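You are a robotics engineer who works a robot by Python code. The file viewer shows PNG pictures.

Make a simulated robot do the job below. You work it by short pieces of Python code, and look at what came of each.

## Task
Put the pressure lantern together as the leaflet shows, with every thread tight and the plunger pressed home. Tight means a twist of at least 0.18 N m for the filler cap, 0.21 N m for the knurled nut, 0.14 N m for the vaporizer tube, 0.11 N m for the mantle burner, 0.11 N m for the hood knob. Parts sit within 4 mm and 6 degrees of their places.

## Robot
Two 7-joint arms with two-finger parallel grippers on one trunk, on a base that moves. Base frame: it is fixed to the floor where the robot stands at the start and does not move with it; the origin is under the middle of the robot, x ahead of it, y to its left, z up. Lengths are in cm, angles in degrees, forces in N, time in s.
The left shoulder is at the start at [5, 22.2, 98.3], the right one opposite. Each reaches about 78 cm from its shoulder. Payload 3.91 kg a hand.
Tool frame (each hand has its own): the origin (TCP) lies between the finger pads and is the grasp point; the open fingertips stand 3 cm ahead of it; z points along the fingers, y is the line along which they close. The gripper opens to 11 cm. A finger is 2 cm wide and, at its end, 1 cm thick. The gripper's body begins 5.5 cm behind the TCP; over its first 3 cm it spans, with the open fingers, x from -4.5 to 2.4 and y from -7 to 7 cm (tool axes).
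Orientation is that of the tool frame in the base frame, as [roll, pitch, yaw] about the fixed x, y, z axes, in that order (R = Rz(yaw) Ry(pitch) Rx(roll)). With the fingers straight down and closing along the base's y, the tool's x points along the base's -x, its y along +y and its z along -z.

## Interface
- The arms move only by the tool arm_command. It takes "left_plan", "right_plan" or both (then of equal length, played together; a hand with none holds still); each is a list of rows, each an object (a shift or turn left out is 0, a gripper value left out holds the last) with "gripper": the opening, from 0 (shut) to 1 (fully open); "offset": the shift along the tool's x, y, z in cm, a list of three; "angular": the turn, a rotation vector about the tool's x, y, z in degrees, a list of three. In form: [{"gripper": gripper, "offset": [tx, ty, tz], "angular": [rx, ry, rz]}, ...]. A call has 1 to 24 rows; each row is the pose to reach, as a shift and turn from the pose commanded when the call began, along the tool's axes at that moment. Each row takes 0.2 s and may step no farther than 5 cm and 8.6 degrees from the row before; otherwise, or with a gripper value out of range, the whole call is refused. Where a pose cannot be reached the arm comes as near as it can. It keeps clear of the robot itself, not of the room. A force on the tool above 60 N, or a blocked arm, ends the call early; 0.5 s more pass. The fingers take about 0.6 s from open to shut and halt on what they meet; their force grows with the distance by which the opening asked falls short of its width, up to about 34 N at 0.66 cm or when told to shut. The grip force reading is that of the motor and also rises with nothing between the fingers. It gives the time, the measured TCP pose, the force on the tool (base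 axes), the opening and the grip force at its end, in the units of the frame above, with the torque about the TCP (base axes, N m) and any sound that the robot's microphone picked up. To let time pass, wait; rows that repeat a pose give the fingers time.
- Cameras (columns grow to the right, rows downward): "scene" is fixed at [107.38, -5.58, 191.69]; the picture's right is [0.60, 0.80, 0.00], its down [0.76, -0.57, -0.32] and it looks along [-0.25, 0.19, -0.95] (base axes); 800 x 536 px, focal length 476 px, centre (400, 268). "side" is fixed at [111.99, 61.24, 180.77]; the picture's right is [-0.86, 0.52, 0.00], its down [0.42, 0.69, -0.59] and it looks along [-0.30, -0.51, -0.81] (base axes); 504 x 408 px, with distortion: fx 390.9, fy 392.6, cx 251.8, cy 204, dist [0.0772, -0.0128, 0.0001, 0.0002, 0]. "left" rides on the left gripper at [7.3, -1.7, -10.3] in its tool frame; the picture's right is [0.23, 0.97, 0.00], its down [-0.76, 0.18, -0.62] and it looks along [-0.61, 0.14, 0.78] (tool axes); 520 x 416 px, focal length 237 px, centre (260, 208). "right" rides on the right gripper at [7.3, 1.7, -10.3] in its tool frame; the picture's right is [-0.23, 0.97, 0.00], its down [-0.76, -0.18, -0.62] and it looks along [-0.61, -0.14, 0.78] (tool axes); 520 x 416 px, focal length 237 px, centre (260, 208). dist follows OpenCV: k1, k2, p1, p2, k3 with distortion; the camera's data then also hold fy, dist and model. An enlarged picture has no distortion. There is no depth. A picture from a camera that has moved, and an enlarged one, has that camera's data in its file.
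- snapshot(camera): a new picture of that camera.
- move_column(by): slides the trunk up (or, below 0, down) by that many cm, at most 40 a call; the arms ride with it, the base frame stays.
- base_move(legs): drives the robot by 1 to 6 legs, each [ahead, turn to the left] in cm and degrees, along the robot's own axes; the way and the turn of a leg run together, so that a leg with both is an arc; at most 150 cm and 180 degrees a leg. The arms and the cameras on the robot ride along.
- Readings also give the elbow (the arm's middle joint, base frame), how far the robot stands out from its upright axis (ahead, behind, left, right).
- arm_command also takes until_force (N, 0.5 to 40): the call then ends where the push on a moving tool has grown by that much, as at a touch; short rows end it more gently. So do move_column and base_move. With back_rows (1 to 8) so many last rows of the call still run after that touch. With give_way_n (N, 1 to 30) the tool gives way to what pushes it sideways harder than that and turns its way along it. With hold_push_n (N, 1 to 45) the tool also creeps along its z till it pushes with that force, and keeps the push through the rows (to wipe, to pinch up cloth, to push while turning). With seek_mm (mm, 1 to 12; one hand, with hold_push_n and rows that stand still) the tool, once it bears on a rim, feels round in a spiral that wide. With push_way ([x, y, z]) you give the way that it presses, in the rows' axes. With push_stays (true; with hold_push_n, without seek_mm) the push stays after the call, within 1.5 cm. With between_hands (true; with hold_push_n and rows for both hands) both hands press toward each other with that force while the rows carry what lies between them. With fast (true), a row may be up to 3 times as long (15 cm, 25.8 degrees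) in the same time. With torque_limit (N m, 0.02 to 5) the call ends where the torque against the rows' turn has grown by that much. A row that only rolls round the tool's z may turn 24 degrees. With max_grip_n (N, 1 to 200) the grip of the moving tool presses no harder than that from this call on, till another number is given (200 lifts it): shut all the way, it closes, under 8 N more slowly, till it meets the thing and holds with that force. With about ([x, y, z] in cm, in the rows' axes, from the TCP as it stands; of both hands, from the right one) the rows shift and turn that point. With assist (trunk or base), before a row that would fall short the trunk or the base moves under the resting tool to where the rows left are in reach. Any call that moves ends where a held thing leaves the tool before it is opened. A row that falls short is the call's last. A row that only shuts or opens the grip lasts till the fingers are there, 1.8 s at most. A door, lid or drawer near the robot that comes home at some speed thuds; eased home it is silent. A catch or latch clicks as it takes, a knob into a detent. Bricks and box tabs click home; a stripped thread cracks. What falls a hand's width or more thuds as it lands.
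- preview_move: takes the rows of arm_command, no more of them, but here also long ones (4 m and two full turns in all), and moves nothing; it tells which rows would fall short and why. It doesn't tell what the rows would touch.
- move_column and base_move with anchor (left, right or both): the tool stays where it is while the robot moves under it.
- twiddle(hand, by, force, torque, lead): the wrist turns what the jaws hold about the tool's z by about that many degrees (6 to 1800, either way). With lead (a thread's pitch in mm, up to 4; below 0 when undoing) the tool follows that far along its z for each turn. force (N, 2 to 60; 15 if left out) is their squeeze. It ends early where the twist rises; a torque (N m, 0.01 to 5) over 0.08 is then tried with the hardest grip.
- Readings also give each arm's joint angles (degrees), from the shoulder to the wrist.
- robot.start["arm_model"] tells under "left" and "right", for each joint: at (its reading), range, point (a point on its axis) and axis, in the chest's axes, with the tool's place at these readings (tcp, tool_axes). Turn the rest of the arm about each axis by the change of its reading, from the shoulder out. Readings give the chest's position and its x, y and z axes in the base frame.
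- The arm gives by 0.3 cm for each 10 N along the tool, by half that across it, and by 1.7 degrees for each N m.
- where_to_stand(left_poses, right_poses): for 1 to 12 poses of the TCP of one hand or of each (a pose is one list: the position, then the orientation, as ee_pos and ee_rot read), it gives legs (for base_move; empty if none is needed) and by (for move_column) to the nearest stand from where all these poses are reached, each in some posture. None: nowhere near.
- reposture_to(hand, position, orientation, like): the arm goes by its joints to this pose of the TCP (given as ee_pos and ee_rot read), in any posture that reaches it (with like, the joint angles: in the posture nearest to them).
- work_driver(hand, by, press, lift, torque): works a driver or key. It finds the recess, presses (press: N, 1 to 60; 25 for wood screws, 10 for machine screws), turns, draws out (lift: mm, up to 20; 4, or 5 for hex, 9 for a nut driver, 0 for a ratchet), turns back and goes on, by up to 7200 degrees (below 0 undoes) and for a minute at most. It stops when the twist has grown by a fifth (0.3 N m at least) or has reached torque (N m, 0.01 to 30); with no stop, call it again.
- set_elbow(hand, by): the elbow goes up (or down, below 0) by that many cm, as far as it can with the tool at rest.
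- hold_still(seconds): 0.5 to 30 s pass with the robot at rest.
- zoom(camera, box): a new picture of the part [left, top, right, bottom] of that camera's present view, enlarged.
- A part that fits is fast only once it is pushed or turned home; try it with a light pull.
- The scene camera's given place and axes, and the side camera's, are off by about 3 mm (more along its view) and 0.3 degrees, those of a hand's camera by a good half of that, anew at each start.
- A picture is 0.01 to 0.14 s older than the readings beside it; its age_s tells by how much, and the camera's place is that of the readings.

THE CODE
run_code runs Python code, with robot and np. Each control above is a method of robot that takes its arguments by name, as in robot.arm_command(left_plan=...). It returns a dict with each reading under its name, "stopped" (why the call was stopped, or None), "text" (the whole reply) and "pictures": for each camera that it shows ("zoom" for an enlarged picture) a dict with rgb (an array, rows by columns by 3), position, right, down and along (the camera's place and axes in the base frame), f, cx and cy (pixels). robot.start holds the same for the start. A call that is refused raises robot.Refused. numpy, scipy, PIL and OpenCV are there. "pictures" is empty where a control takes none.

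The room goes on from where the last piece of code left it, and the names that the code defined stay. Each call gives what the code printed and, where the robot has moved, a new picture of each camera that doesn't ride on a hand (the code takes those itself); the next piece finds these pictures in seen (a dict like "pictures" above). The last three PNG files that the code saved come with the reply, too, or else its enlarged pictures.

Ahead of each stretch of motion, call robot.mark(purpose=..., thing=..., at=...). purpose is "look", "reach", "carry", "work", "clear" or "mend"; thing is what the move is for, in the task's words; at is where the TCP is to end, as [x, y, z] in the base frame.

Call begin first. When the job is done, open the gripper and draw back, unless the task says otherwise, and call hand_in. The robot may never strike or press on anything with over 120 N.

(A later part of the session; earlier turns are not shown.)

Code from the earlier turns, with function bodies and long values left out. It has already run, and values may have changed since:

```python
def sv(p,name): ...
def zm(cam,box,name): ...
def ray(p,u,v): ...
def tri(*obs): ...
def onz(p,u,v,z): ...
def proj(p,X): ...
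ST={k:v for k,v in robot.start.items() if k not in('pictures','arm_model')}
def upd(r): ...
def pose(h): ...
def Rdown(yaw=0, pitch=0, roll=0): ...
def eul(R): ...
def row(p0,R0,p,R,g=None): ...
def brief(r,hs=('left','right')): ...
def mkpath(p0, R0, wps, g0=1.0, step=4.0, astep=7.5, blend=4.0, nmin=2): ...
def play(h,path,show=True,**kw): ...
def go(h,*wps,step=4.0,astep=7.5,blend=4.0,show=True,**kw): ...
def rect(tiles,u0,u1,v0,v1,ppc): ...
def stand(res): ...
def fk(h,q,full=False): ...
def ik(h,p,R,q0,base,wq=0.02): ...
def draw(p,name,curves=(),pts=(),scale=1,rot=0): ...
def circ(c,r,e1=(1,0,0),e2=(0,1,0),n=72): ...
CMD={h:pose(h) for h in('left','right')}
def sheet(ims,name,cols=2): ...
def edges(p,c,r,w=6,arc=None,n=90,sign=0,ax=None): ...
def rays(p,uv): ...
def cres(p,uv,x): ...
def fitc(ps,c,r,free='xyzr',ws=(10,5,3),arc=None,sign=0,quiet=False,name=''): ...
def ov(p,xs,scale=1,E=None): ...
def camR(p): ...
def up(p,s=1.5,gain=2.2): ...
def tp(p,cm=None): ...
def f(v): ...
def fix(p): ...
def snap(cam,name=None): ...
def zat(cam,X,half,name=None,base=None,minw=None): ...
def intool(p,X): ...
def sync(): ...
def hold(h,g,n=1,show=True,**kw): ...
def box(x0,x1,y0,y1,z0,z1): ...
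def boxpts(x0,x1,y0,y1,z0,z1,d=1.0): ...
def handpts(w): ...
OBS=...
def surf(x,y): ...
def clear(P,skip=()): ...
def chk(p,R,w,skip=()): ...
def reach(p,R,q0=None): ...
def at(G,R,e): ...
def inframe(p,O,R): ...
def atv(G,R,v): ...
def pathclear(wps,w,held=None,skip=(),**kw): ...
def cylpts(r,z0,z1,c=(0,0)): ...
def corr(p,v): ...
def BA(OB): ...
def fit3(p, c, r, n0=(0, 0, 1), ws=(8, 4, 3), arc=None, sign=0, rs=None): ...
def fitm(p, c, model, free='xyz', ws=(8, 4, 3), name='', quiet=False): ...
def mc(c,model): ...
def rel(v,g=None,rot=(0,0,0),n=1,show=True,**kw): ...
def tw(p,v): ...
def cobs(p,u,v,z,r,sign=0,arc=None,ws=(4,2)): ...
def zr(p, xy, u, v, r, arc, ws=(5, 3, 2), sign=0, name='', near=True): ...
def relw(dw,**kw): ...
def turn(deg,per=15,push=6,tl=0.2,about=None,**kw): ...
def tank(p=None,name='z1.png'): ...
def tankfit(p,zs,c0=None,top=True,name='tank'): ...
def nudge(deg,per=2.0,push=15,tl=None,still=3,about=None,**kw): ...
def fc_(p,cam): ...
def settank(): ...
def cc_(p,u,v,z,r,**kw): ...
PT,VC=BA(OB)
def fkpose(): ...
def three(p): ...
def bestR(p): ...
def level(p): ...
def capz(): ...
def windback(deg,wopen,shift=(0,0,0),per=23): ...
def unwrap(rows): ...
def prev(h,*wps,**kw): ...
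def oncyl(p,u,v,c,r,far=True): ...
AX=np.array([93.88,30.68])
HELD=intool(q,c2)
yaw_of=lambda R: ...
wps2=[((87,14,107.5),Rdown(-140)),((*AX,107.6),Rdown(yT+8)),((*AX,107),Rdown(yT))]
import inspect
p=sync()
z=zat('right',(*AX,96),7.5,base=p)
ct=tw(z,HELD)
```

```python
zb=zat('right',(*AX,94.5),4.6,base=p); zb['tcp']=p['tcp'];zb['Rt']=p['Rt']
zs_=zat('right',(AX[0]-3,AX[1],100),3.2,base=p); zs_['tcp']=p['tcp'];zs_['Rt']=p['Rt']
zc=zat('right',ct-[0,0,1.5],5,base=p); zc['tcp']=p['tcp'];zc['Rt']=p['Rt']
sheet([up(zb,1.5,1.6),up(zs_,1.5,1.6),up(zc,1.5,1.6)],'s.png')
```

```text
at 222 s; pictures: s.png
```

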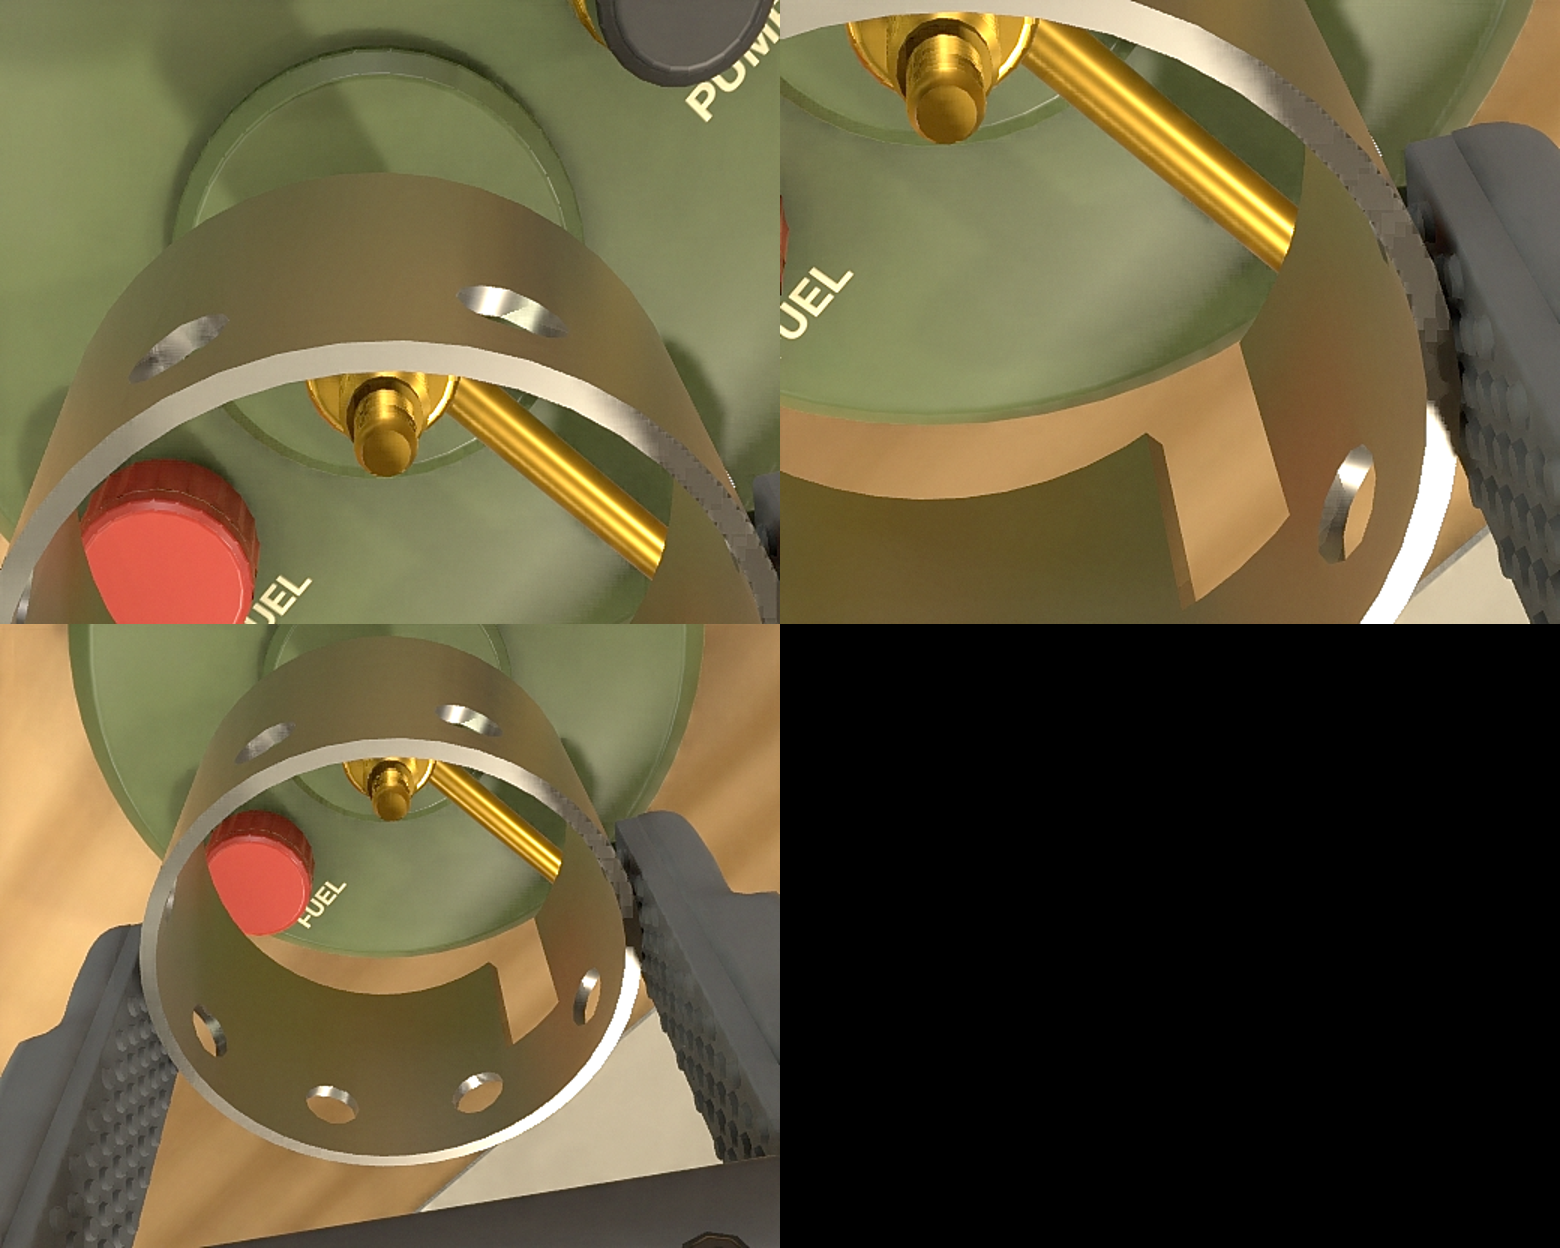

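```python
c1=fitc(zc,ct,3.45,free='xyz',name='collar top in')
c2=fitc(zc,c1[:3],3.69,free='xyr',name='collar top out',ws=(4,3))
c3=fitc(zc,c1[:3]-[0,0,4.95],3.45,free='xyz',arc=(95,200),name='collar bottom in',ws=(4,3))
c3b=fitc(zc,c1[:3]-[0,0,4.95],3.45,free='z',arc=(95,200),name='collar bottom in',ws=(4,3))
c4=fitc(zb,c1[:3]-[0,0,4.95],3.69,free='z',arc=(-45,45),name='collar bottom out',ws=(8,4,3))
b=fitc(zb,(*AX,93.0),3.0,free='xy',arc=[(-75,75),(150,200)],name='boss top',ws=(8,4,3))
ov(zb,[b,[b[0],b[1],99.61,0.297],[b[0],b[1],96.75,1.07],c4],scale=1.5).save('o.png')
for (u,v) in [((1240-780)/1.5,343/1.5),((1289-780)/1.5,513/1.5),((1147-780)/1.5,433/1.5),((1184-780)/1.5,609/1.5)]:
    print(oncyl(zs_,u,v,c1,3.45))
# rod edges
for zz in (94.5,95,95.3):
  A=[onz(zs_,(u-780)/1.5,v/1.5,zz) for u,v in [(1066,30),(1295,209),(1024,64),(1280,272)]]
  m1=(A[0]+A[2])/2;m2=(A[1]+A[3])/2
  d1=A[1]-A[0];d2=A[3]-A[2]
  d=d1/np.linalg.norm(d1)+d2/np.linalg.norm(d2);d/=np.linalg.norm(d)
  nrm=np.array([-d[1],d[0],0])
  print(zz,np.degrees(np.arctan2(d[1],d[0])),[(a-[b[0],b[1],zz])@nrm for a in A])
print(yaw_of(p['Rt']))
```

```text
collar top in x 93.858 y 31.070 z 105.941 r 3.450 n [90] med 0.007
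collar top out x 93.856 y 31.070 z 105.941 r 3.685 n [90] med 0.006
collar bottom in x 93.880 y 31.113 z 100.882 r 3.450 n [26] med 0.004
collar bottom in x 93.858 y 31.070 z 100.923 r 3.450 n [26] med 0.021
collar bottom out x 93.858 y 31.070 z 100.860 r 3.690 n [21] med 0.006
boss top x 93.917 y 30.823 z 93.000 r 3.000 n [48] med 0.010
(-165.0, 100.86)
(-164.9, 103.88)
(172.8, 100.87)
(173.3, 103.91)
94.5 -174.86485434624015 [np.float64(0.16024712988715853), np.float64(0.21596660881463559), np.float64(-0.4816294133358082), np.float64(-0.5461934677395945)]
95 -174.86485434624012 [np.float64(0.27661637592779026), np.float64(0.33112224520847505), np.float64(-0.3512796423530944), np.float64(-0.41443744600276977)]
95.3 -174.86485434624015 [np.float64(0.34643792355217157), np.float64(0.40021562704478014), np.float64(-0.2730697797634629), np.float64(-0.3353838329606702)]
-213.85108053975233
at 222 s; pictures: o.png
```

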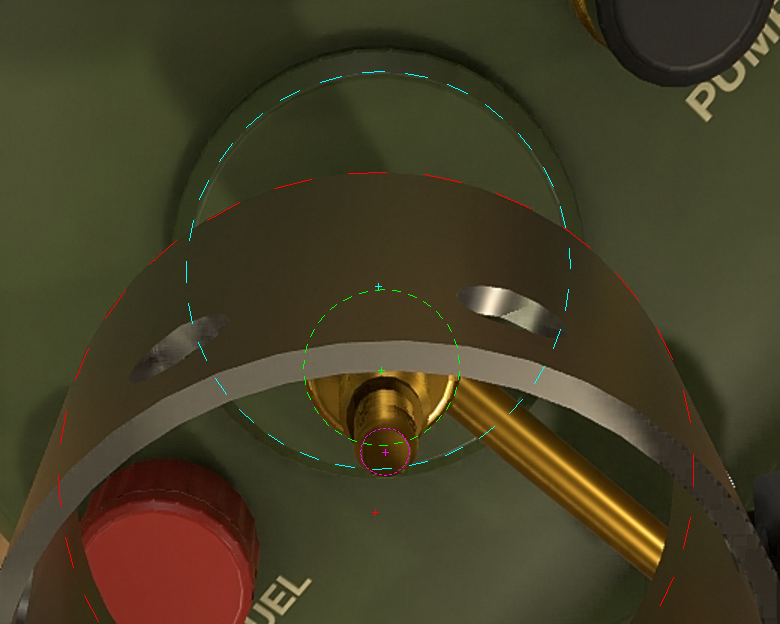

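```python
P0,R0=CMD['right']
d=np.array([b[0]-93.87,b[1]-31.09,-4.7])
Rn=Rdown(yaw_of(R0)+1.0)
go('right',(P0+d,Rn),step=2.0,until_force=3)
p=sync()
def Z(X,half):
    z=zat('right',X,half,base=p);z['tcp']=p['tcp'];z['Rt']=p['Rt'];return z
HELD=intool(zc,c1);print(HELD)
ct=tw(p,HELD)
zc=Z(ct-[0,0,2.5],5.2)
c1=fitc(zc,ct,3.45,free='xyz',name='collar top in')
c3=fitc(zc,c1[:3]-[0,0,5.06],3.45,free='xy',arc=(95,200),name='collar bottom in',ws=(4,3))
b=fitc(zc,(b[0],b[1],93.0),3.0,free='xy',arc=[(130,230)],name='boss top',ws=(8,4,3))
zb=Z((b[0],b[1],99.61),1.8)
s=fitc(zb,(b[0],b[1],99.61),0.297,free='xy',name='stud top',ws=(12,6,3))
sheet([up(zc,1.5,1.6),ov(zc,[c1,c3,b],1.5),ov(zb,[s],1.5)],'s.png')
```

```text
t=224.9 stop=None
 right p=[93.53, 30.5, 102.6] r=[-179.8, 0.3, -33.3] F=[0.0, -0.1, -1.4] T=[-0.01, 0.0, 0.02] w=7.35 gf=13.1 q=[84.5, 67.3, -81.8, 65.1, -92.9, 91.8, 87.0]
 right joints allow a turn about the tool's z of: [80.0, -250.0] | stops so far: 1
[-0.03 -0.    1.23]
collar top in x 93.746 y 30.522 z 101.289 r 3.450 n [90] med 0.004
collar bottom in x 93.715 y 30.583 z 96.229 r 3.450 n [26] med 0.004
boss top x 93.864 y 30.710 z 93.000 r 3.000 n [25] med 0.029
stud top x 94.022 y 30.713 z 99.610 r 0.297 n [90] med 0.002
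at 225 s; pictures: scene, side, s.png
```

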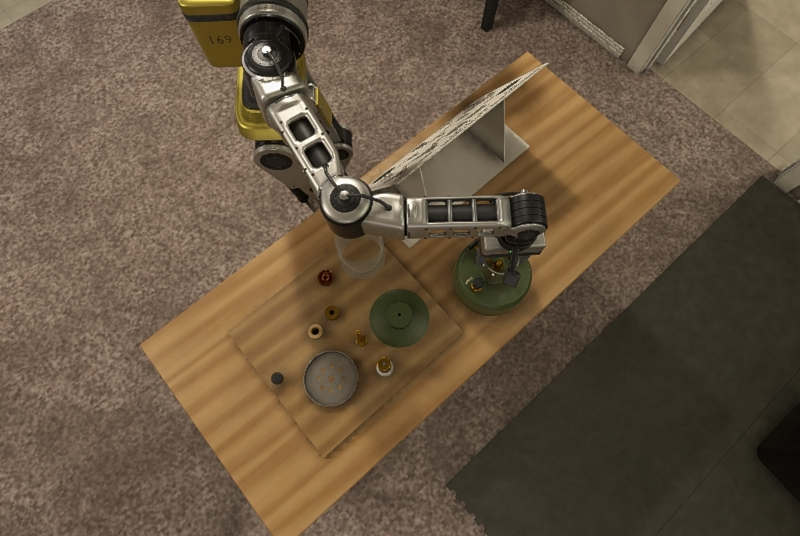

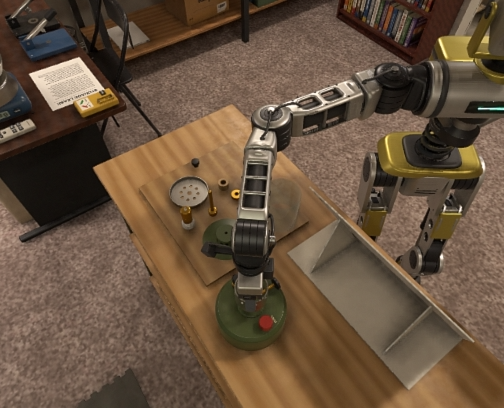

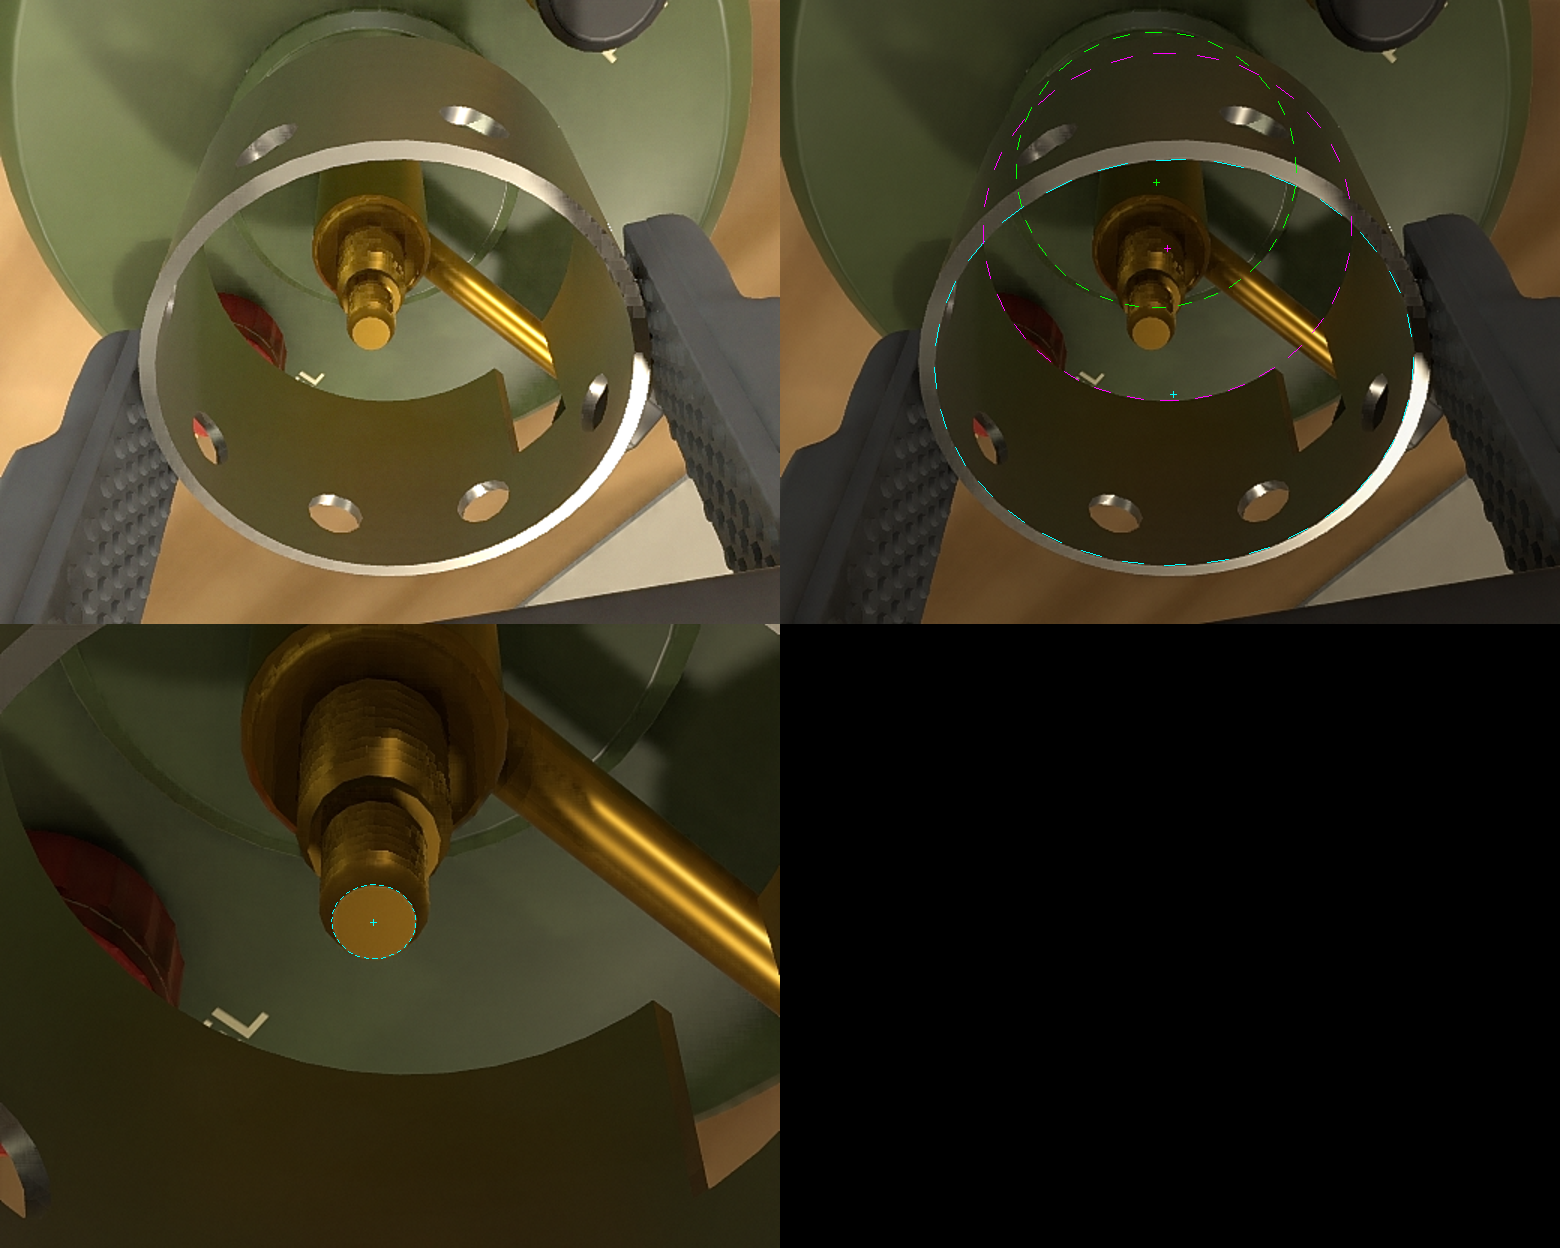

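```python
P0,R0=CMD['right']
dxy=np.array([0.27,0.14,0])
go('right',(P0+dxy+[0,0,-0.6],R0),(P0+dxy+[0,0,-4.2],R0),step=0.8,blend=0.3,until_force=3)
p=sync()
ct=tw(p,HELD)
zc=Z(ct-[0,0,2.5],5.2)
c1=fitc(zc,ct,3.45,free='xyz',name='collar top in')
print(intool(p,c1))
c3=fitc(zc,c1[:3]-[0,0,5.06],3.45,free='xy',arc=(95,200),name='collar bottom in',ws=(4,3))
zb=Z((s[0],s[1],99.61),1.8)
s=fitc(zb,(s[0],s[1],99.61),0.297,free='xy',name='stud top',ws=(30,12,6,3))
sheet([up(zc,1.5,1.6),ov(zc,[c1,c3],1.5),ov(zb,[s],1.5)],'s.png')
```

```text
t=227.4 stop=stopped in row 7 (right hand): the force on the tool changed by as much as was asked; the commanded pose now lies on the row's line, as far along as the tool got
 right p=[93.91, 30.71, 98.66] r=[-179.8, 0.3, -33.3] F=[0.0, 0.5, 0.4] T=[-0.04, 0.0, 0.02] w=7.35 gf=13.1 q=[79.7, 66.1, -82.4, 62.9, -92.5, 86.4, 85.9]
 right joints allow a turn about the tool's z of: [80.0, -250.0] | stops so far: 1 | stopped in row 7 (right hand): the force on the tool changed by as much as was asked; the commanded pose now lies on the row's line, as far along as the tool got
collar top in x 93.837 y 30.637 z 97.403 r 3.450 n [90] med 0.005
[-0.03 -0.    1.21]
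collar bottom in x 93.780 y 30.647 z 92.343 r 3.450 n [26] med 0.041
stud top x 93.742 y 30.702 z 99.610 r 0.297 n [90] med 0.001
at 227 s; pictures: scene, side, s.png
```

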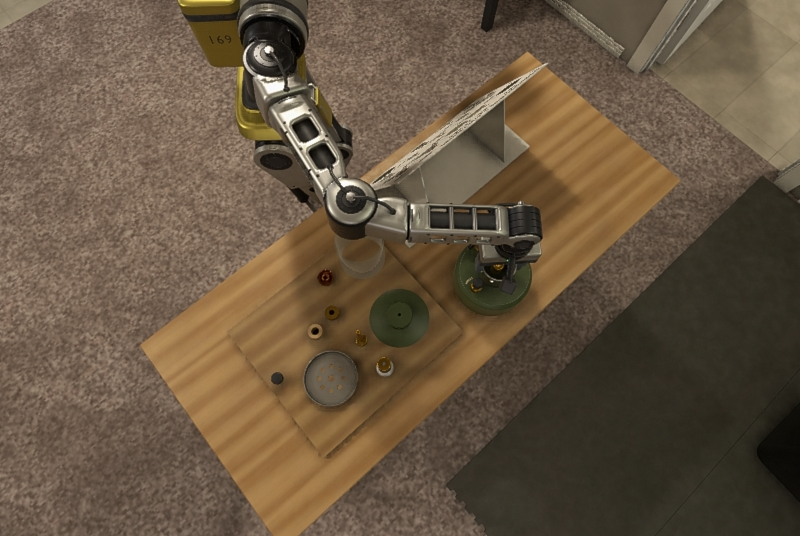

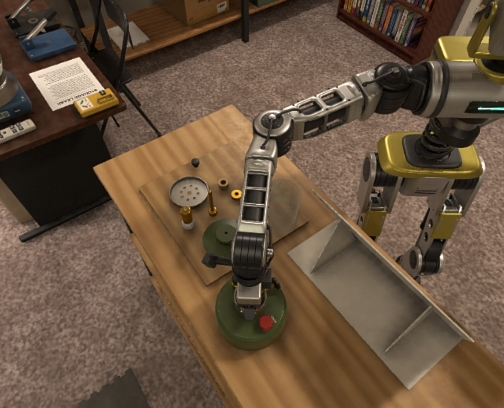

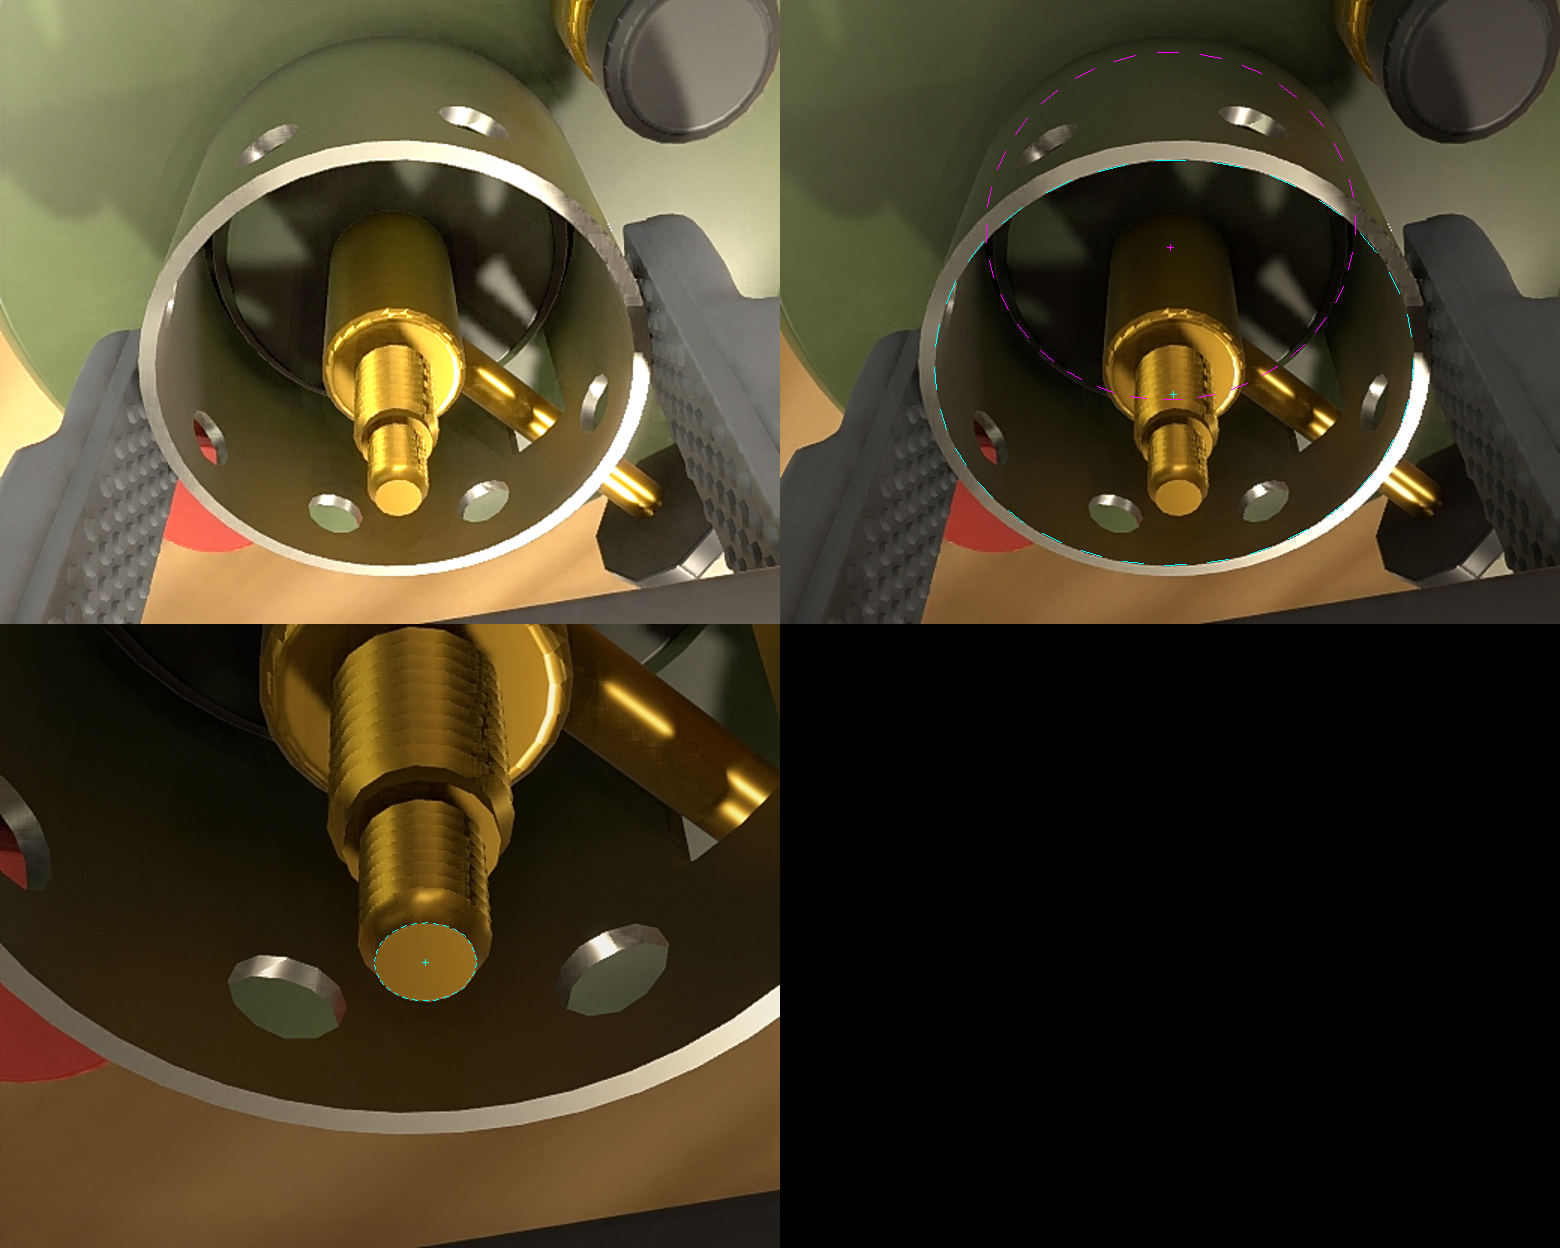

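```python
OBS['collar']=(AX[0],AX[1],3.7,97.45)
PC=PT['plate'].copy()
Rp=Rdown(-60)
G=np.array([*(PC[:2]-5.6*Rp.apply([0,1,0])[:2]),95.0])
P0,R0=CMD['right']
wps=[(P0+[0,0,3.0],R0,8.8/11),(P0+[0,0,6.5],Rdown(-205),8.8/11),((88,6,105),Rdown(-120),0.45),(G+[0,0,6],Rdown(-66),0.3),(G,Rp,0.3)]
print(G,prev('right',*wps,blend=2.5))
print(pathclear(wps,8.8,skip=('collar','tank'),blend=2.5))
print(len(mkpath(P0,R0,wps,0.8,blend=2.5)))
zs1=zat('scene',PC,8);zs2=zat('side',PC,8)
sheet([up(zs1,1,1.2),up(zs2,1,1.2)],'s.png')
```

```text
24 rows: every row is in reach
[ 85.61 -14.06  95.  ] True
(1.6, 'pump', array([ 93.9,  30.6, 100.5]))
24
at 227 s; pictures: scene, side, s.png
```

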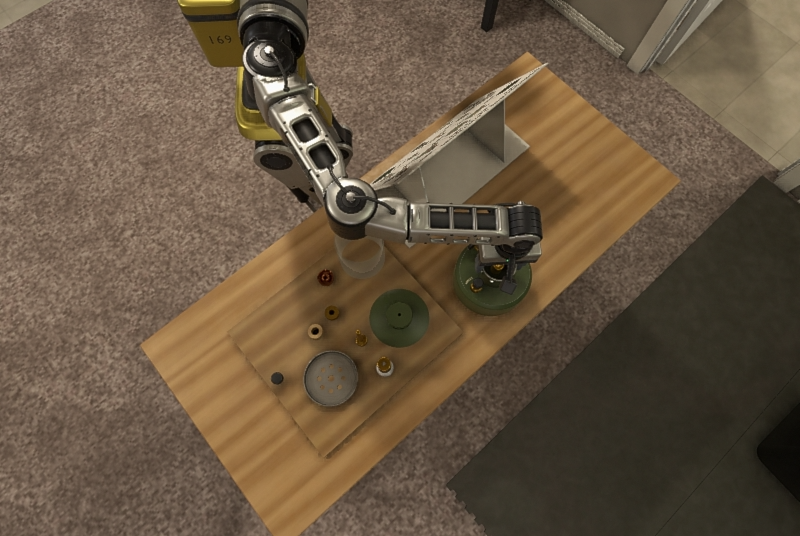

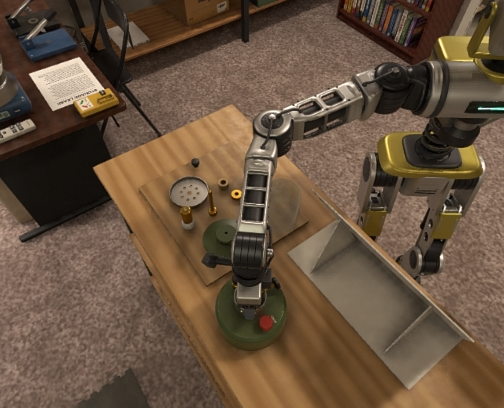

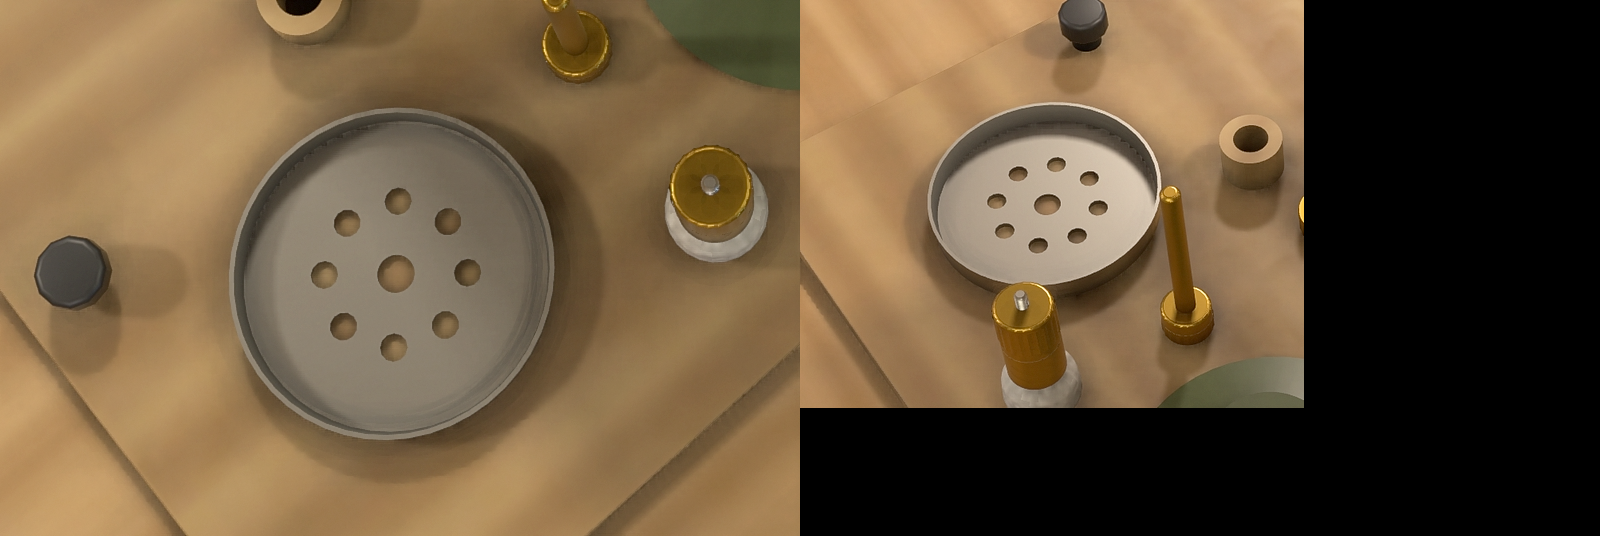

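```python
robot.mark(purpose='clear',thing='collar',at=[float(v) for v in P0+[0,0,6.5]])
hold('right',8.8/11,show=False)
robot.mark(purpose='reach',thing='base plate',at=[float(G[0]),float(G[1]),89.3])
go('right',*wps,blend=2.5)
print(ST['right_elbow'],ST['chest position'])
p=sync()
zp=Z(PC+[0,0,0.7],7.5)
sheet([up(p,1.5,1.5),up(zp,1.5,1.5)],'s.png')
```

```text
t=233.2 stop=None
 right p=[86.05, -14.17, 94.83] r=[-179.5, 0.1, 120.2] F=[-0.3, -0.5, -0.1] T=[-0.02, 0.02, -0.02] w=3.34 gf=0.0 q=[90.7, 124.6, -105.1, 74.7, -86.8, 76.3, -114.3]
 right joints allow a turn about the tool's z of: [290.0, -50.0] | stops so far: 1
[58.12, -14.57, 120.83] [24.27, 20.53, 121.51]
at 233 s; pictures: scene, side, s.png
```

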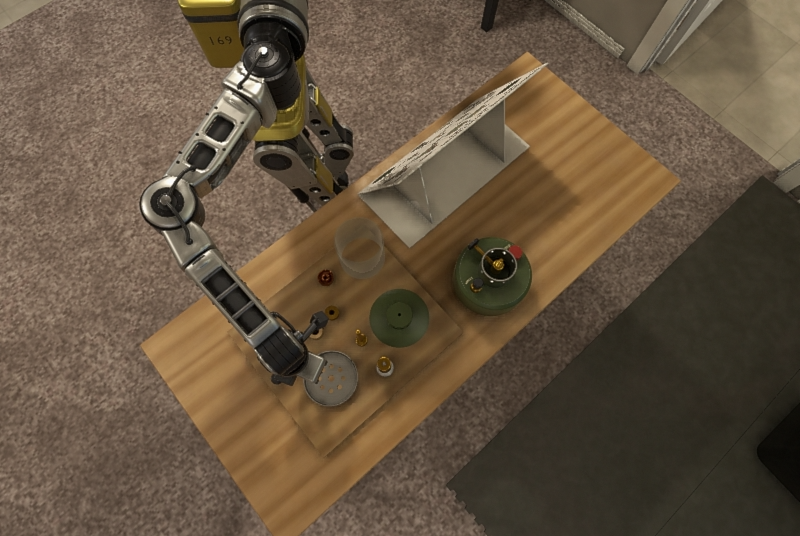

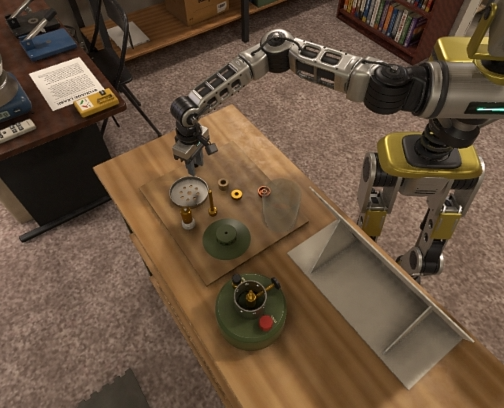

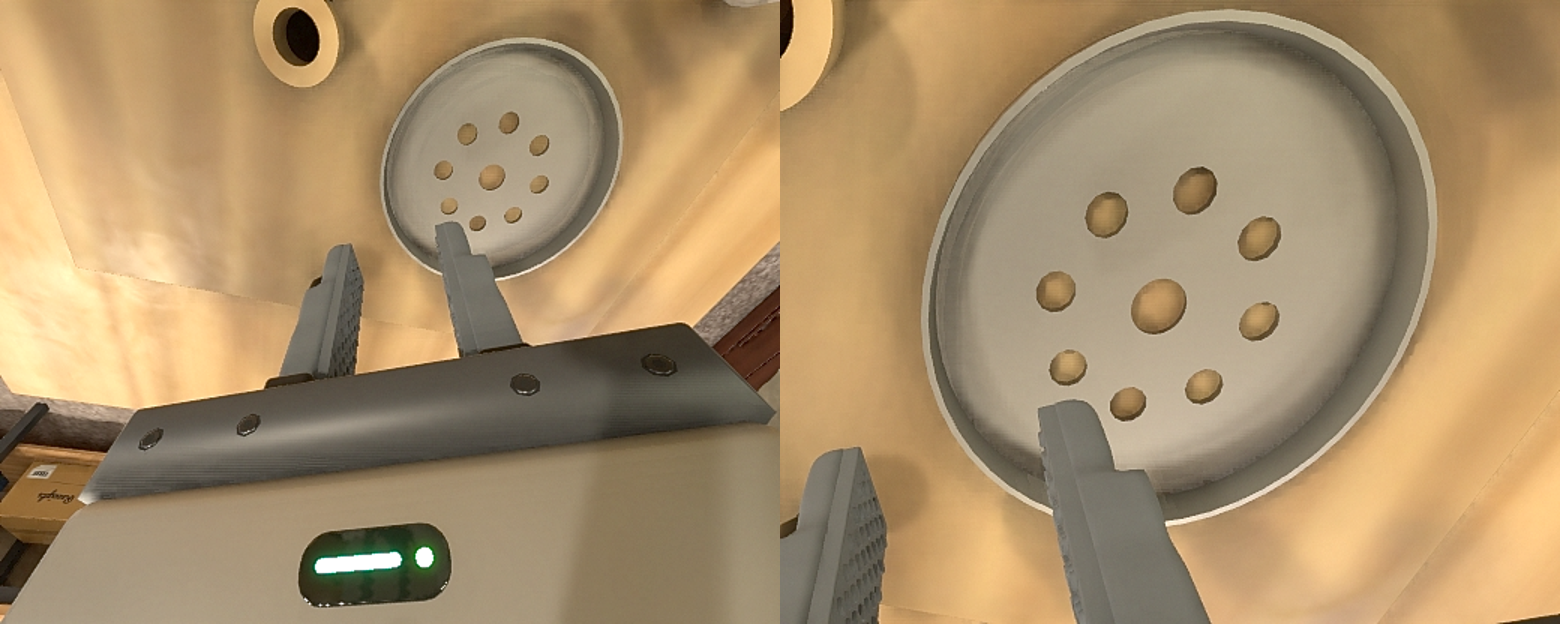

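```python
h0=onz(zp,(1158-780)/1.5,306/1.5,86.12)
zh=Z(h0,3.4)
hh=fitc(zh,h0,0.67,free='xyr',name='hole',ws=(8,4,3))
fl=fitc(zp,hh[:3],5.55,free='r',name='floor edge',arc=(120,240),ws=(8,4,3))
ri=fitc(zp,(hh[0],hh[1],87.5),5.55,free='zr',name='rim in',ws=(6,4,2),sign=1)
ro=fitc(zp,(hh[0],hh[1],ri[2]),5.8,free='r',name='rim out',ws=(3,2))
ri2=fitc(zp,ri[:3],ri[3],free='xyr',name='rim in',ws=(3,2),sign=1)
sheet([ov(zp,[hh,fl,ri,ro],1.5),ov(zh,[hh],1.5)],'s.png')
print(intool(p,hh),intool(p,ri),p['tcp'])
```

```text
hole x 90.442 y -11.411 z 86.120 r 0.681 n [90] med 0.001
floor edge x 90.442 y -11.411 z 86.120 r 5.456 n [24] med 0.053
rim in x 90.442 y -11.411 z 87.223 r 5.702 n [83] med 0.004
rim out x 90.442 y -11.411 z 87.223 r 5.704 n [82] med 0.005
rim in x 90.444 y -11.409 z 87.223 r 5.703 n [83] med 0.004
[0.15 5.24 8.83] [0.15 5.24 7.73] [ 86.03 -14.13  94.99]
at 233 s; pictures: s.png
```

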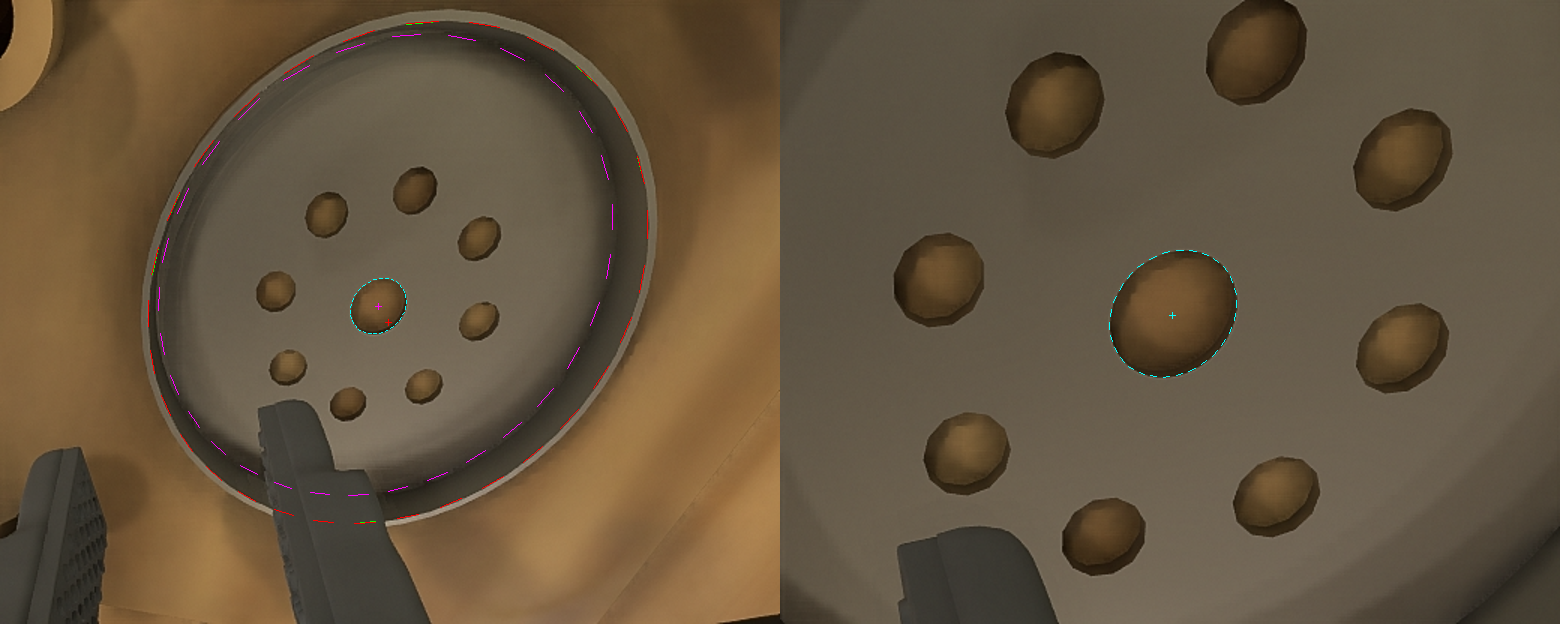

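```python
Gp=np.array([*(hh[:2]-5.77*Rp.apply([0,1,0])[:2]),89.1])
go('right',(Gp+[0,0,3.0],Rp,0.18),(Gp+[0,0,0.9],Rp,0.15),step=2.5,blend=1)
go('right',(Gp+[0,0,-0.25],Rp,0.15),step=0.3,until_force=2.5)
p=sync()
zh=Z(hh[:3],3.4);zp=Z(hh[:3]+[0,0,0.7],7.5)
h2=fitc(zh,hh[:3],0.681,free='xy',name='hole',ws=(20,8,4,3))
ri=fitc(zp,(h2[0],h2[1],87.22),5.70,free='xyz',name='rim in',ws=(6,4,2),sign=1)
print(intool(p,h2),intool(p,ri),p['tcp'])
sheet([up(zp,1.5,1.5),ov(zp,[h2,ri],1.5)],'s.png')
```

```text
t=234.4 stop=None
 right p=[85.42, -14.1, 89.9] r=[179.5, 0.3, 120.2] F=[0.9, 0.2, -0.2] T=[0.02, 0.01, -0.03] w=1.64 gf=0.0 q=[96.2, 124.4, -115.9, 73.2, -87.4, 68.7, -114.9]
 right joints allow a turn about the tool's z of: [290.0, -50.0] | stops so far: 1
t=236.1 stop=stopped in row 6 (right hand): the force on the tool changed by as much as was asked; the commanded pose now lies on the row's line, as far along as the tool got
 right p=[85.51, -14.18, 89.34] r=[179.5, 0.3, 120.2] F=[0.0, -0.2, 1.6] T=[-0.01, 0.0, 0.03] w=1.64 gf=0.0 q=[96.8, 123.8, -117.6, 72.2, -87.0, 67.5, -115.2]
 right joints allow a turn about the tool's z of: [290.0, -50.0] | stops so far: 1 | stopped in row 6 (right hand): the force on the tool changed by as much as was asked; the commanded pose now lies on the row's line, as far along as the tool got
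hole x 90.409 y -11.467 z 86.120 r 0.681 n [90] med 0.004
rim in x 90.448 y -11.489 z 87.156 r 5.700 n [82] med 0.003
[0.04 5.7  3.13] [-0.01  5.73  2.09] [ 85.47 -14.36  89.21]
at 236 s; pictures: scene, side, s.png
```

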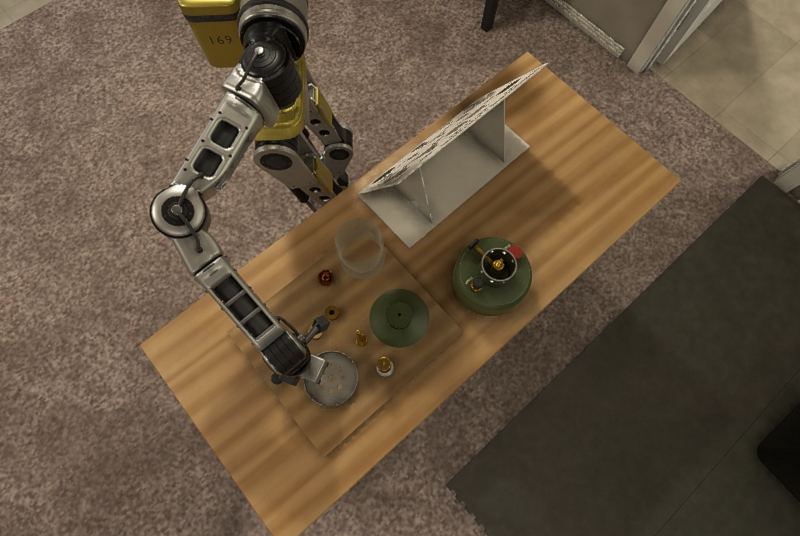

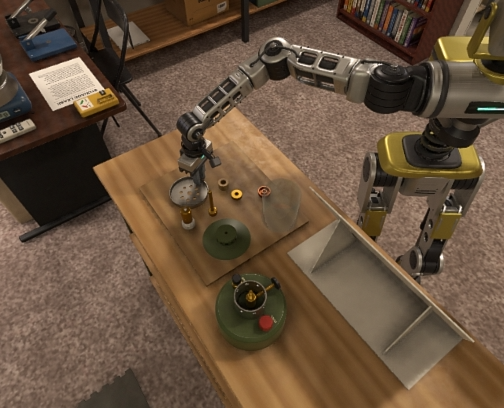

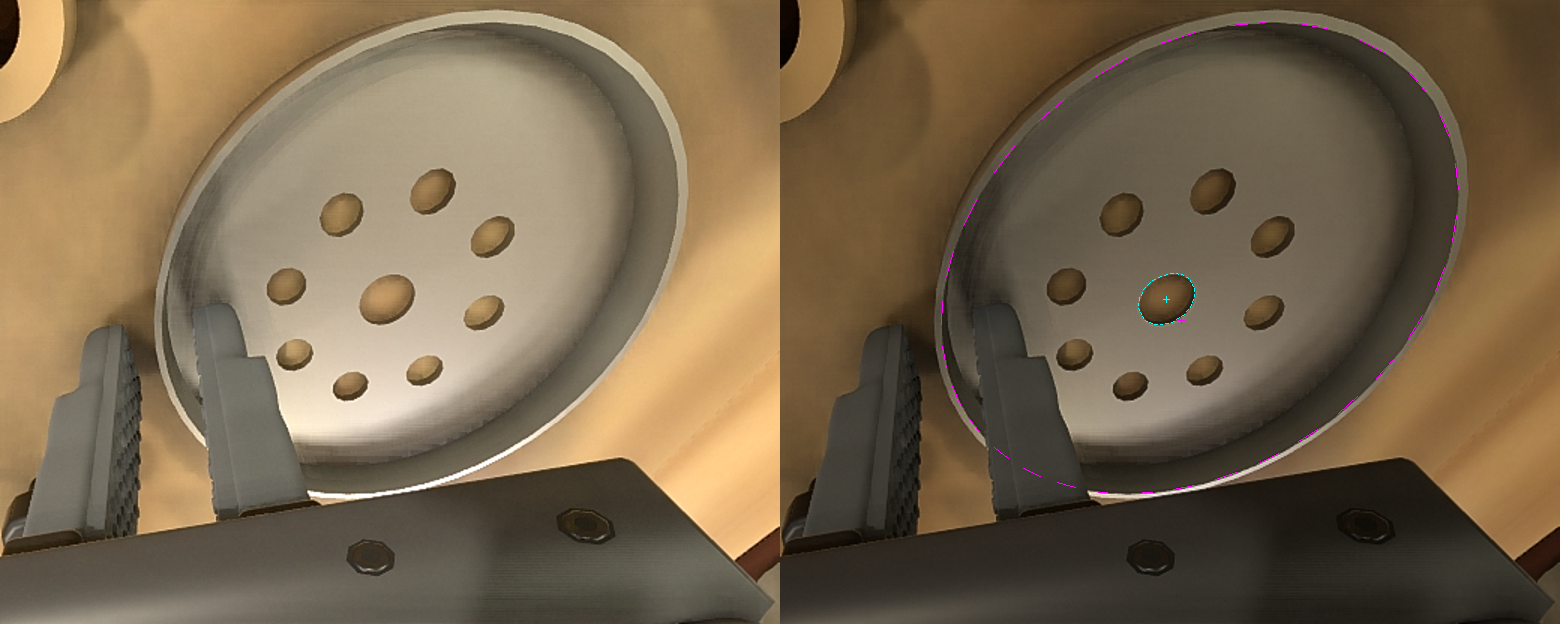

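```python
rel((0,-0.03,-0.08),g=0.0,max_grip_n=30)
p=sync()
robot.mark(purpose='carry',thing='base plate',at=[89.0,27.9,100.6])
P0,R0=CMD['right']
go('right',(P0+[0,0,4.0],R0),step=1.5)
p=sync()
c0=tw(p,(0,5.75,2.1))
zp=Z(c0-[0,0,0.4],7.5)
cP,RP=fit3(zp,c0,5.70,sign=1,ws=(14,8,4,2))
print(intool(p,cP),p['Rt'].inv().apply(RP.apply([0,0,1])).round(4).tolist())
up(zp,1.5,1.5).save('s.png')
```

```text
t=237.0 stop=None
 right p=[85.35, -14.2, 89.5] r=[179.0, 0.3, 120.0] F=[0.6, -0.5, 1.8] T=[0.18, -0.31, -0.01] w=0.27 gf=34.0 q=[96.5, 124.4, -116.9, 73.1, -87.0, 67.3, -115.0]
 right joints allow a turn about the tool's z of: [290.0, -50.0] | stops so far: 1
t=238.4 stop=None
 right p=[85.44, -14.08, 93.32] r=[179.6, 0.3, 120.1] F=[1.1, -0.1, -1.7] T=[-0.02, 0.08, 0.01] w=0.22 gf=34.0 q=[91.1, 125.5, -108.3, 75.8, -86.4, 72.6, -114.1]
 right joints allow a turn about the tool's z of: [290.0, -50.0] | stops so far: 1
centre [ 90.45 -11.21  91.11] normal [-0.074, -0.008, 0.997] tilt 4.3 med 0.0156 [58]
[0.01 5.79 2.28] [0.026, -0.063, -0.9977]
at 238 s; pictures: scene, side, s.png
```

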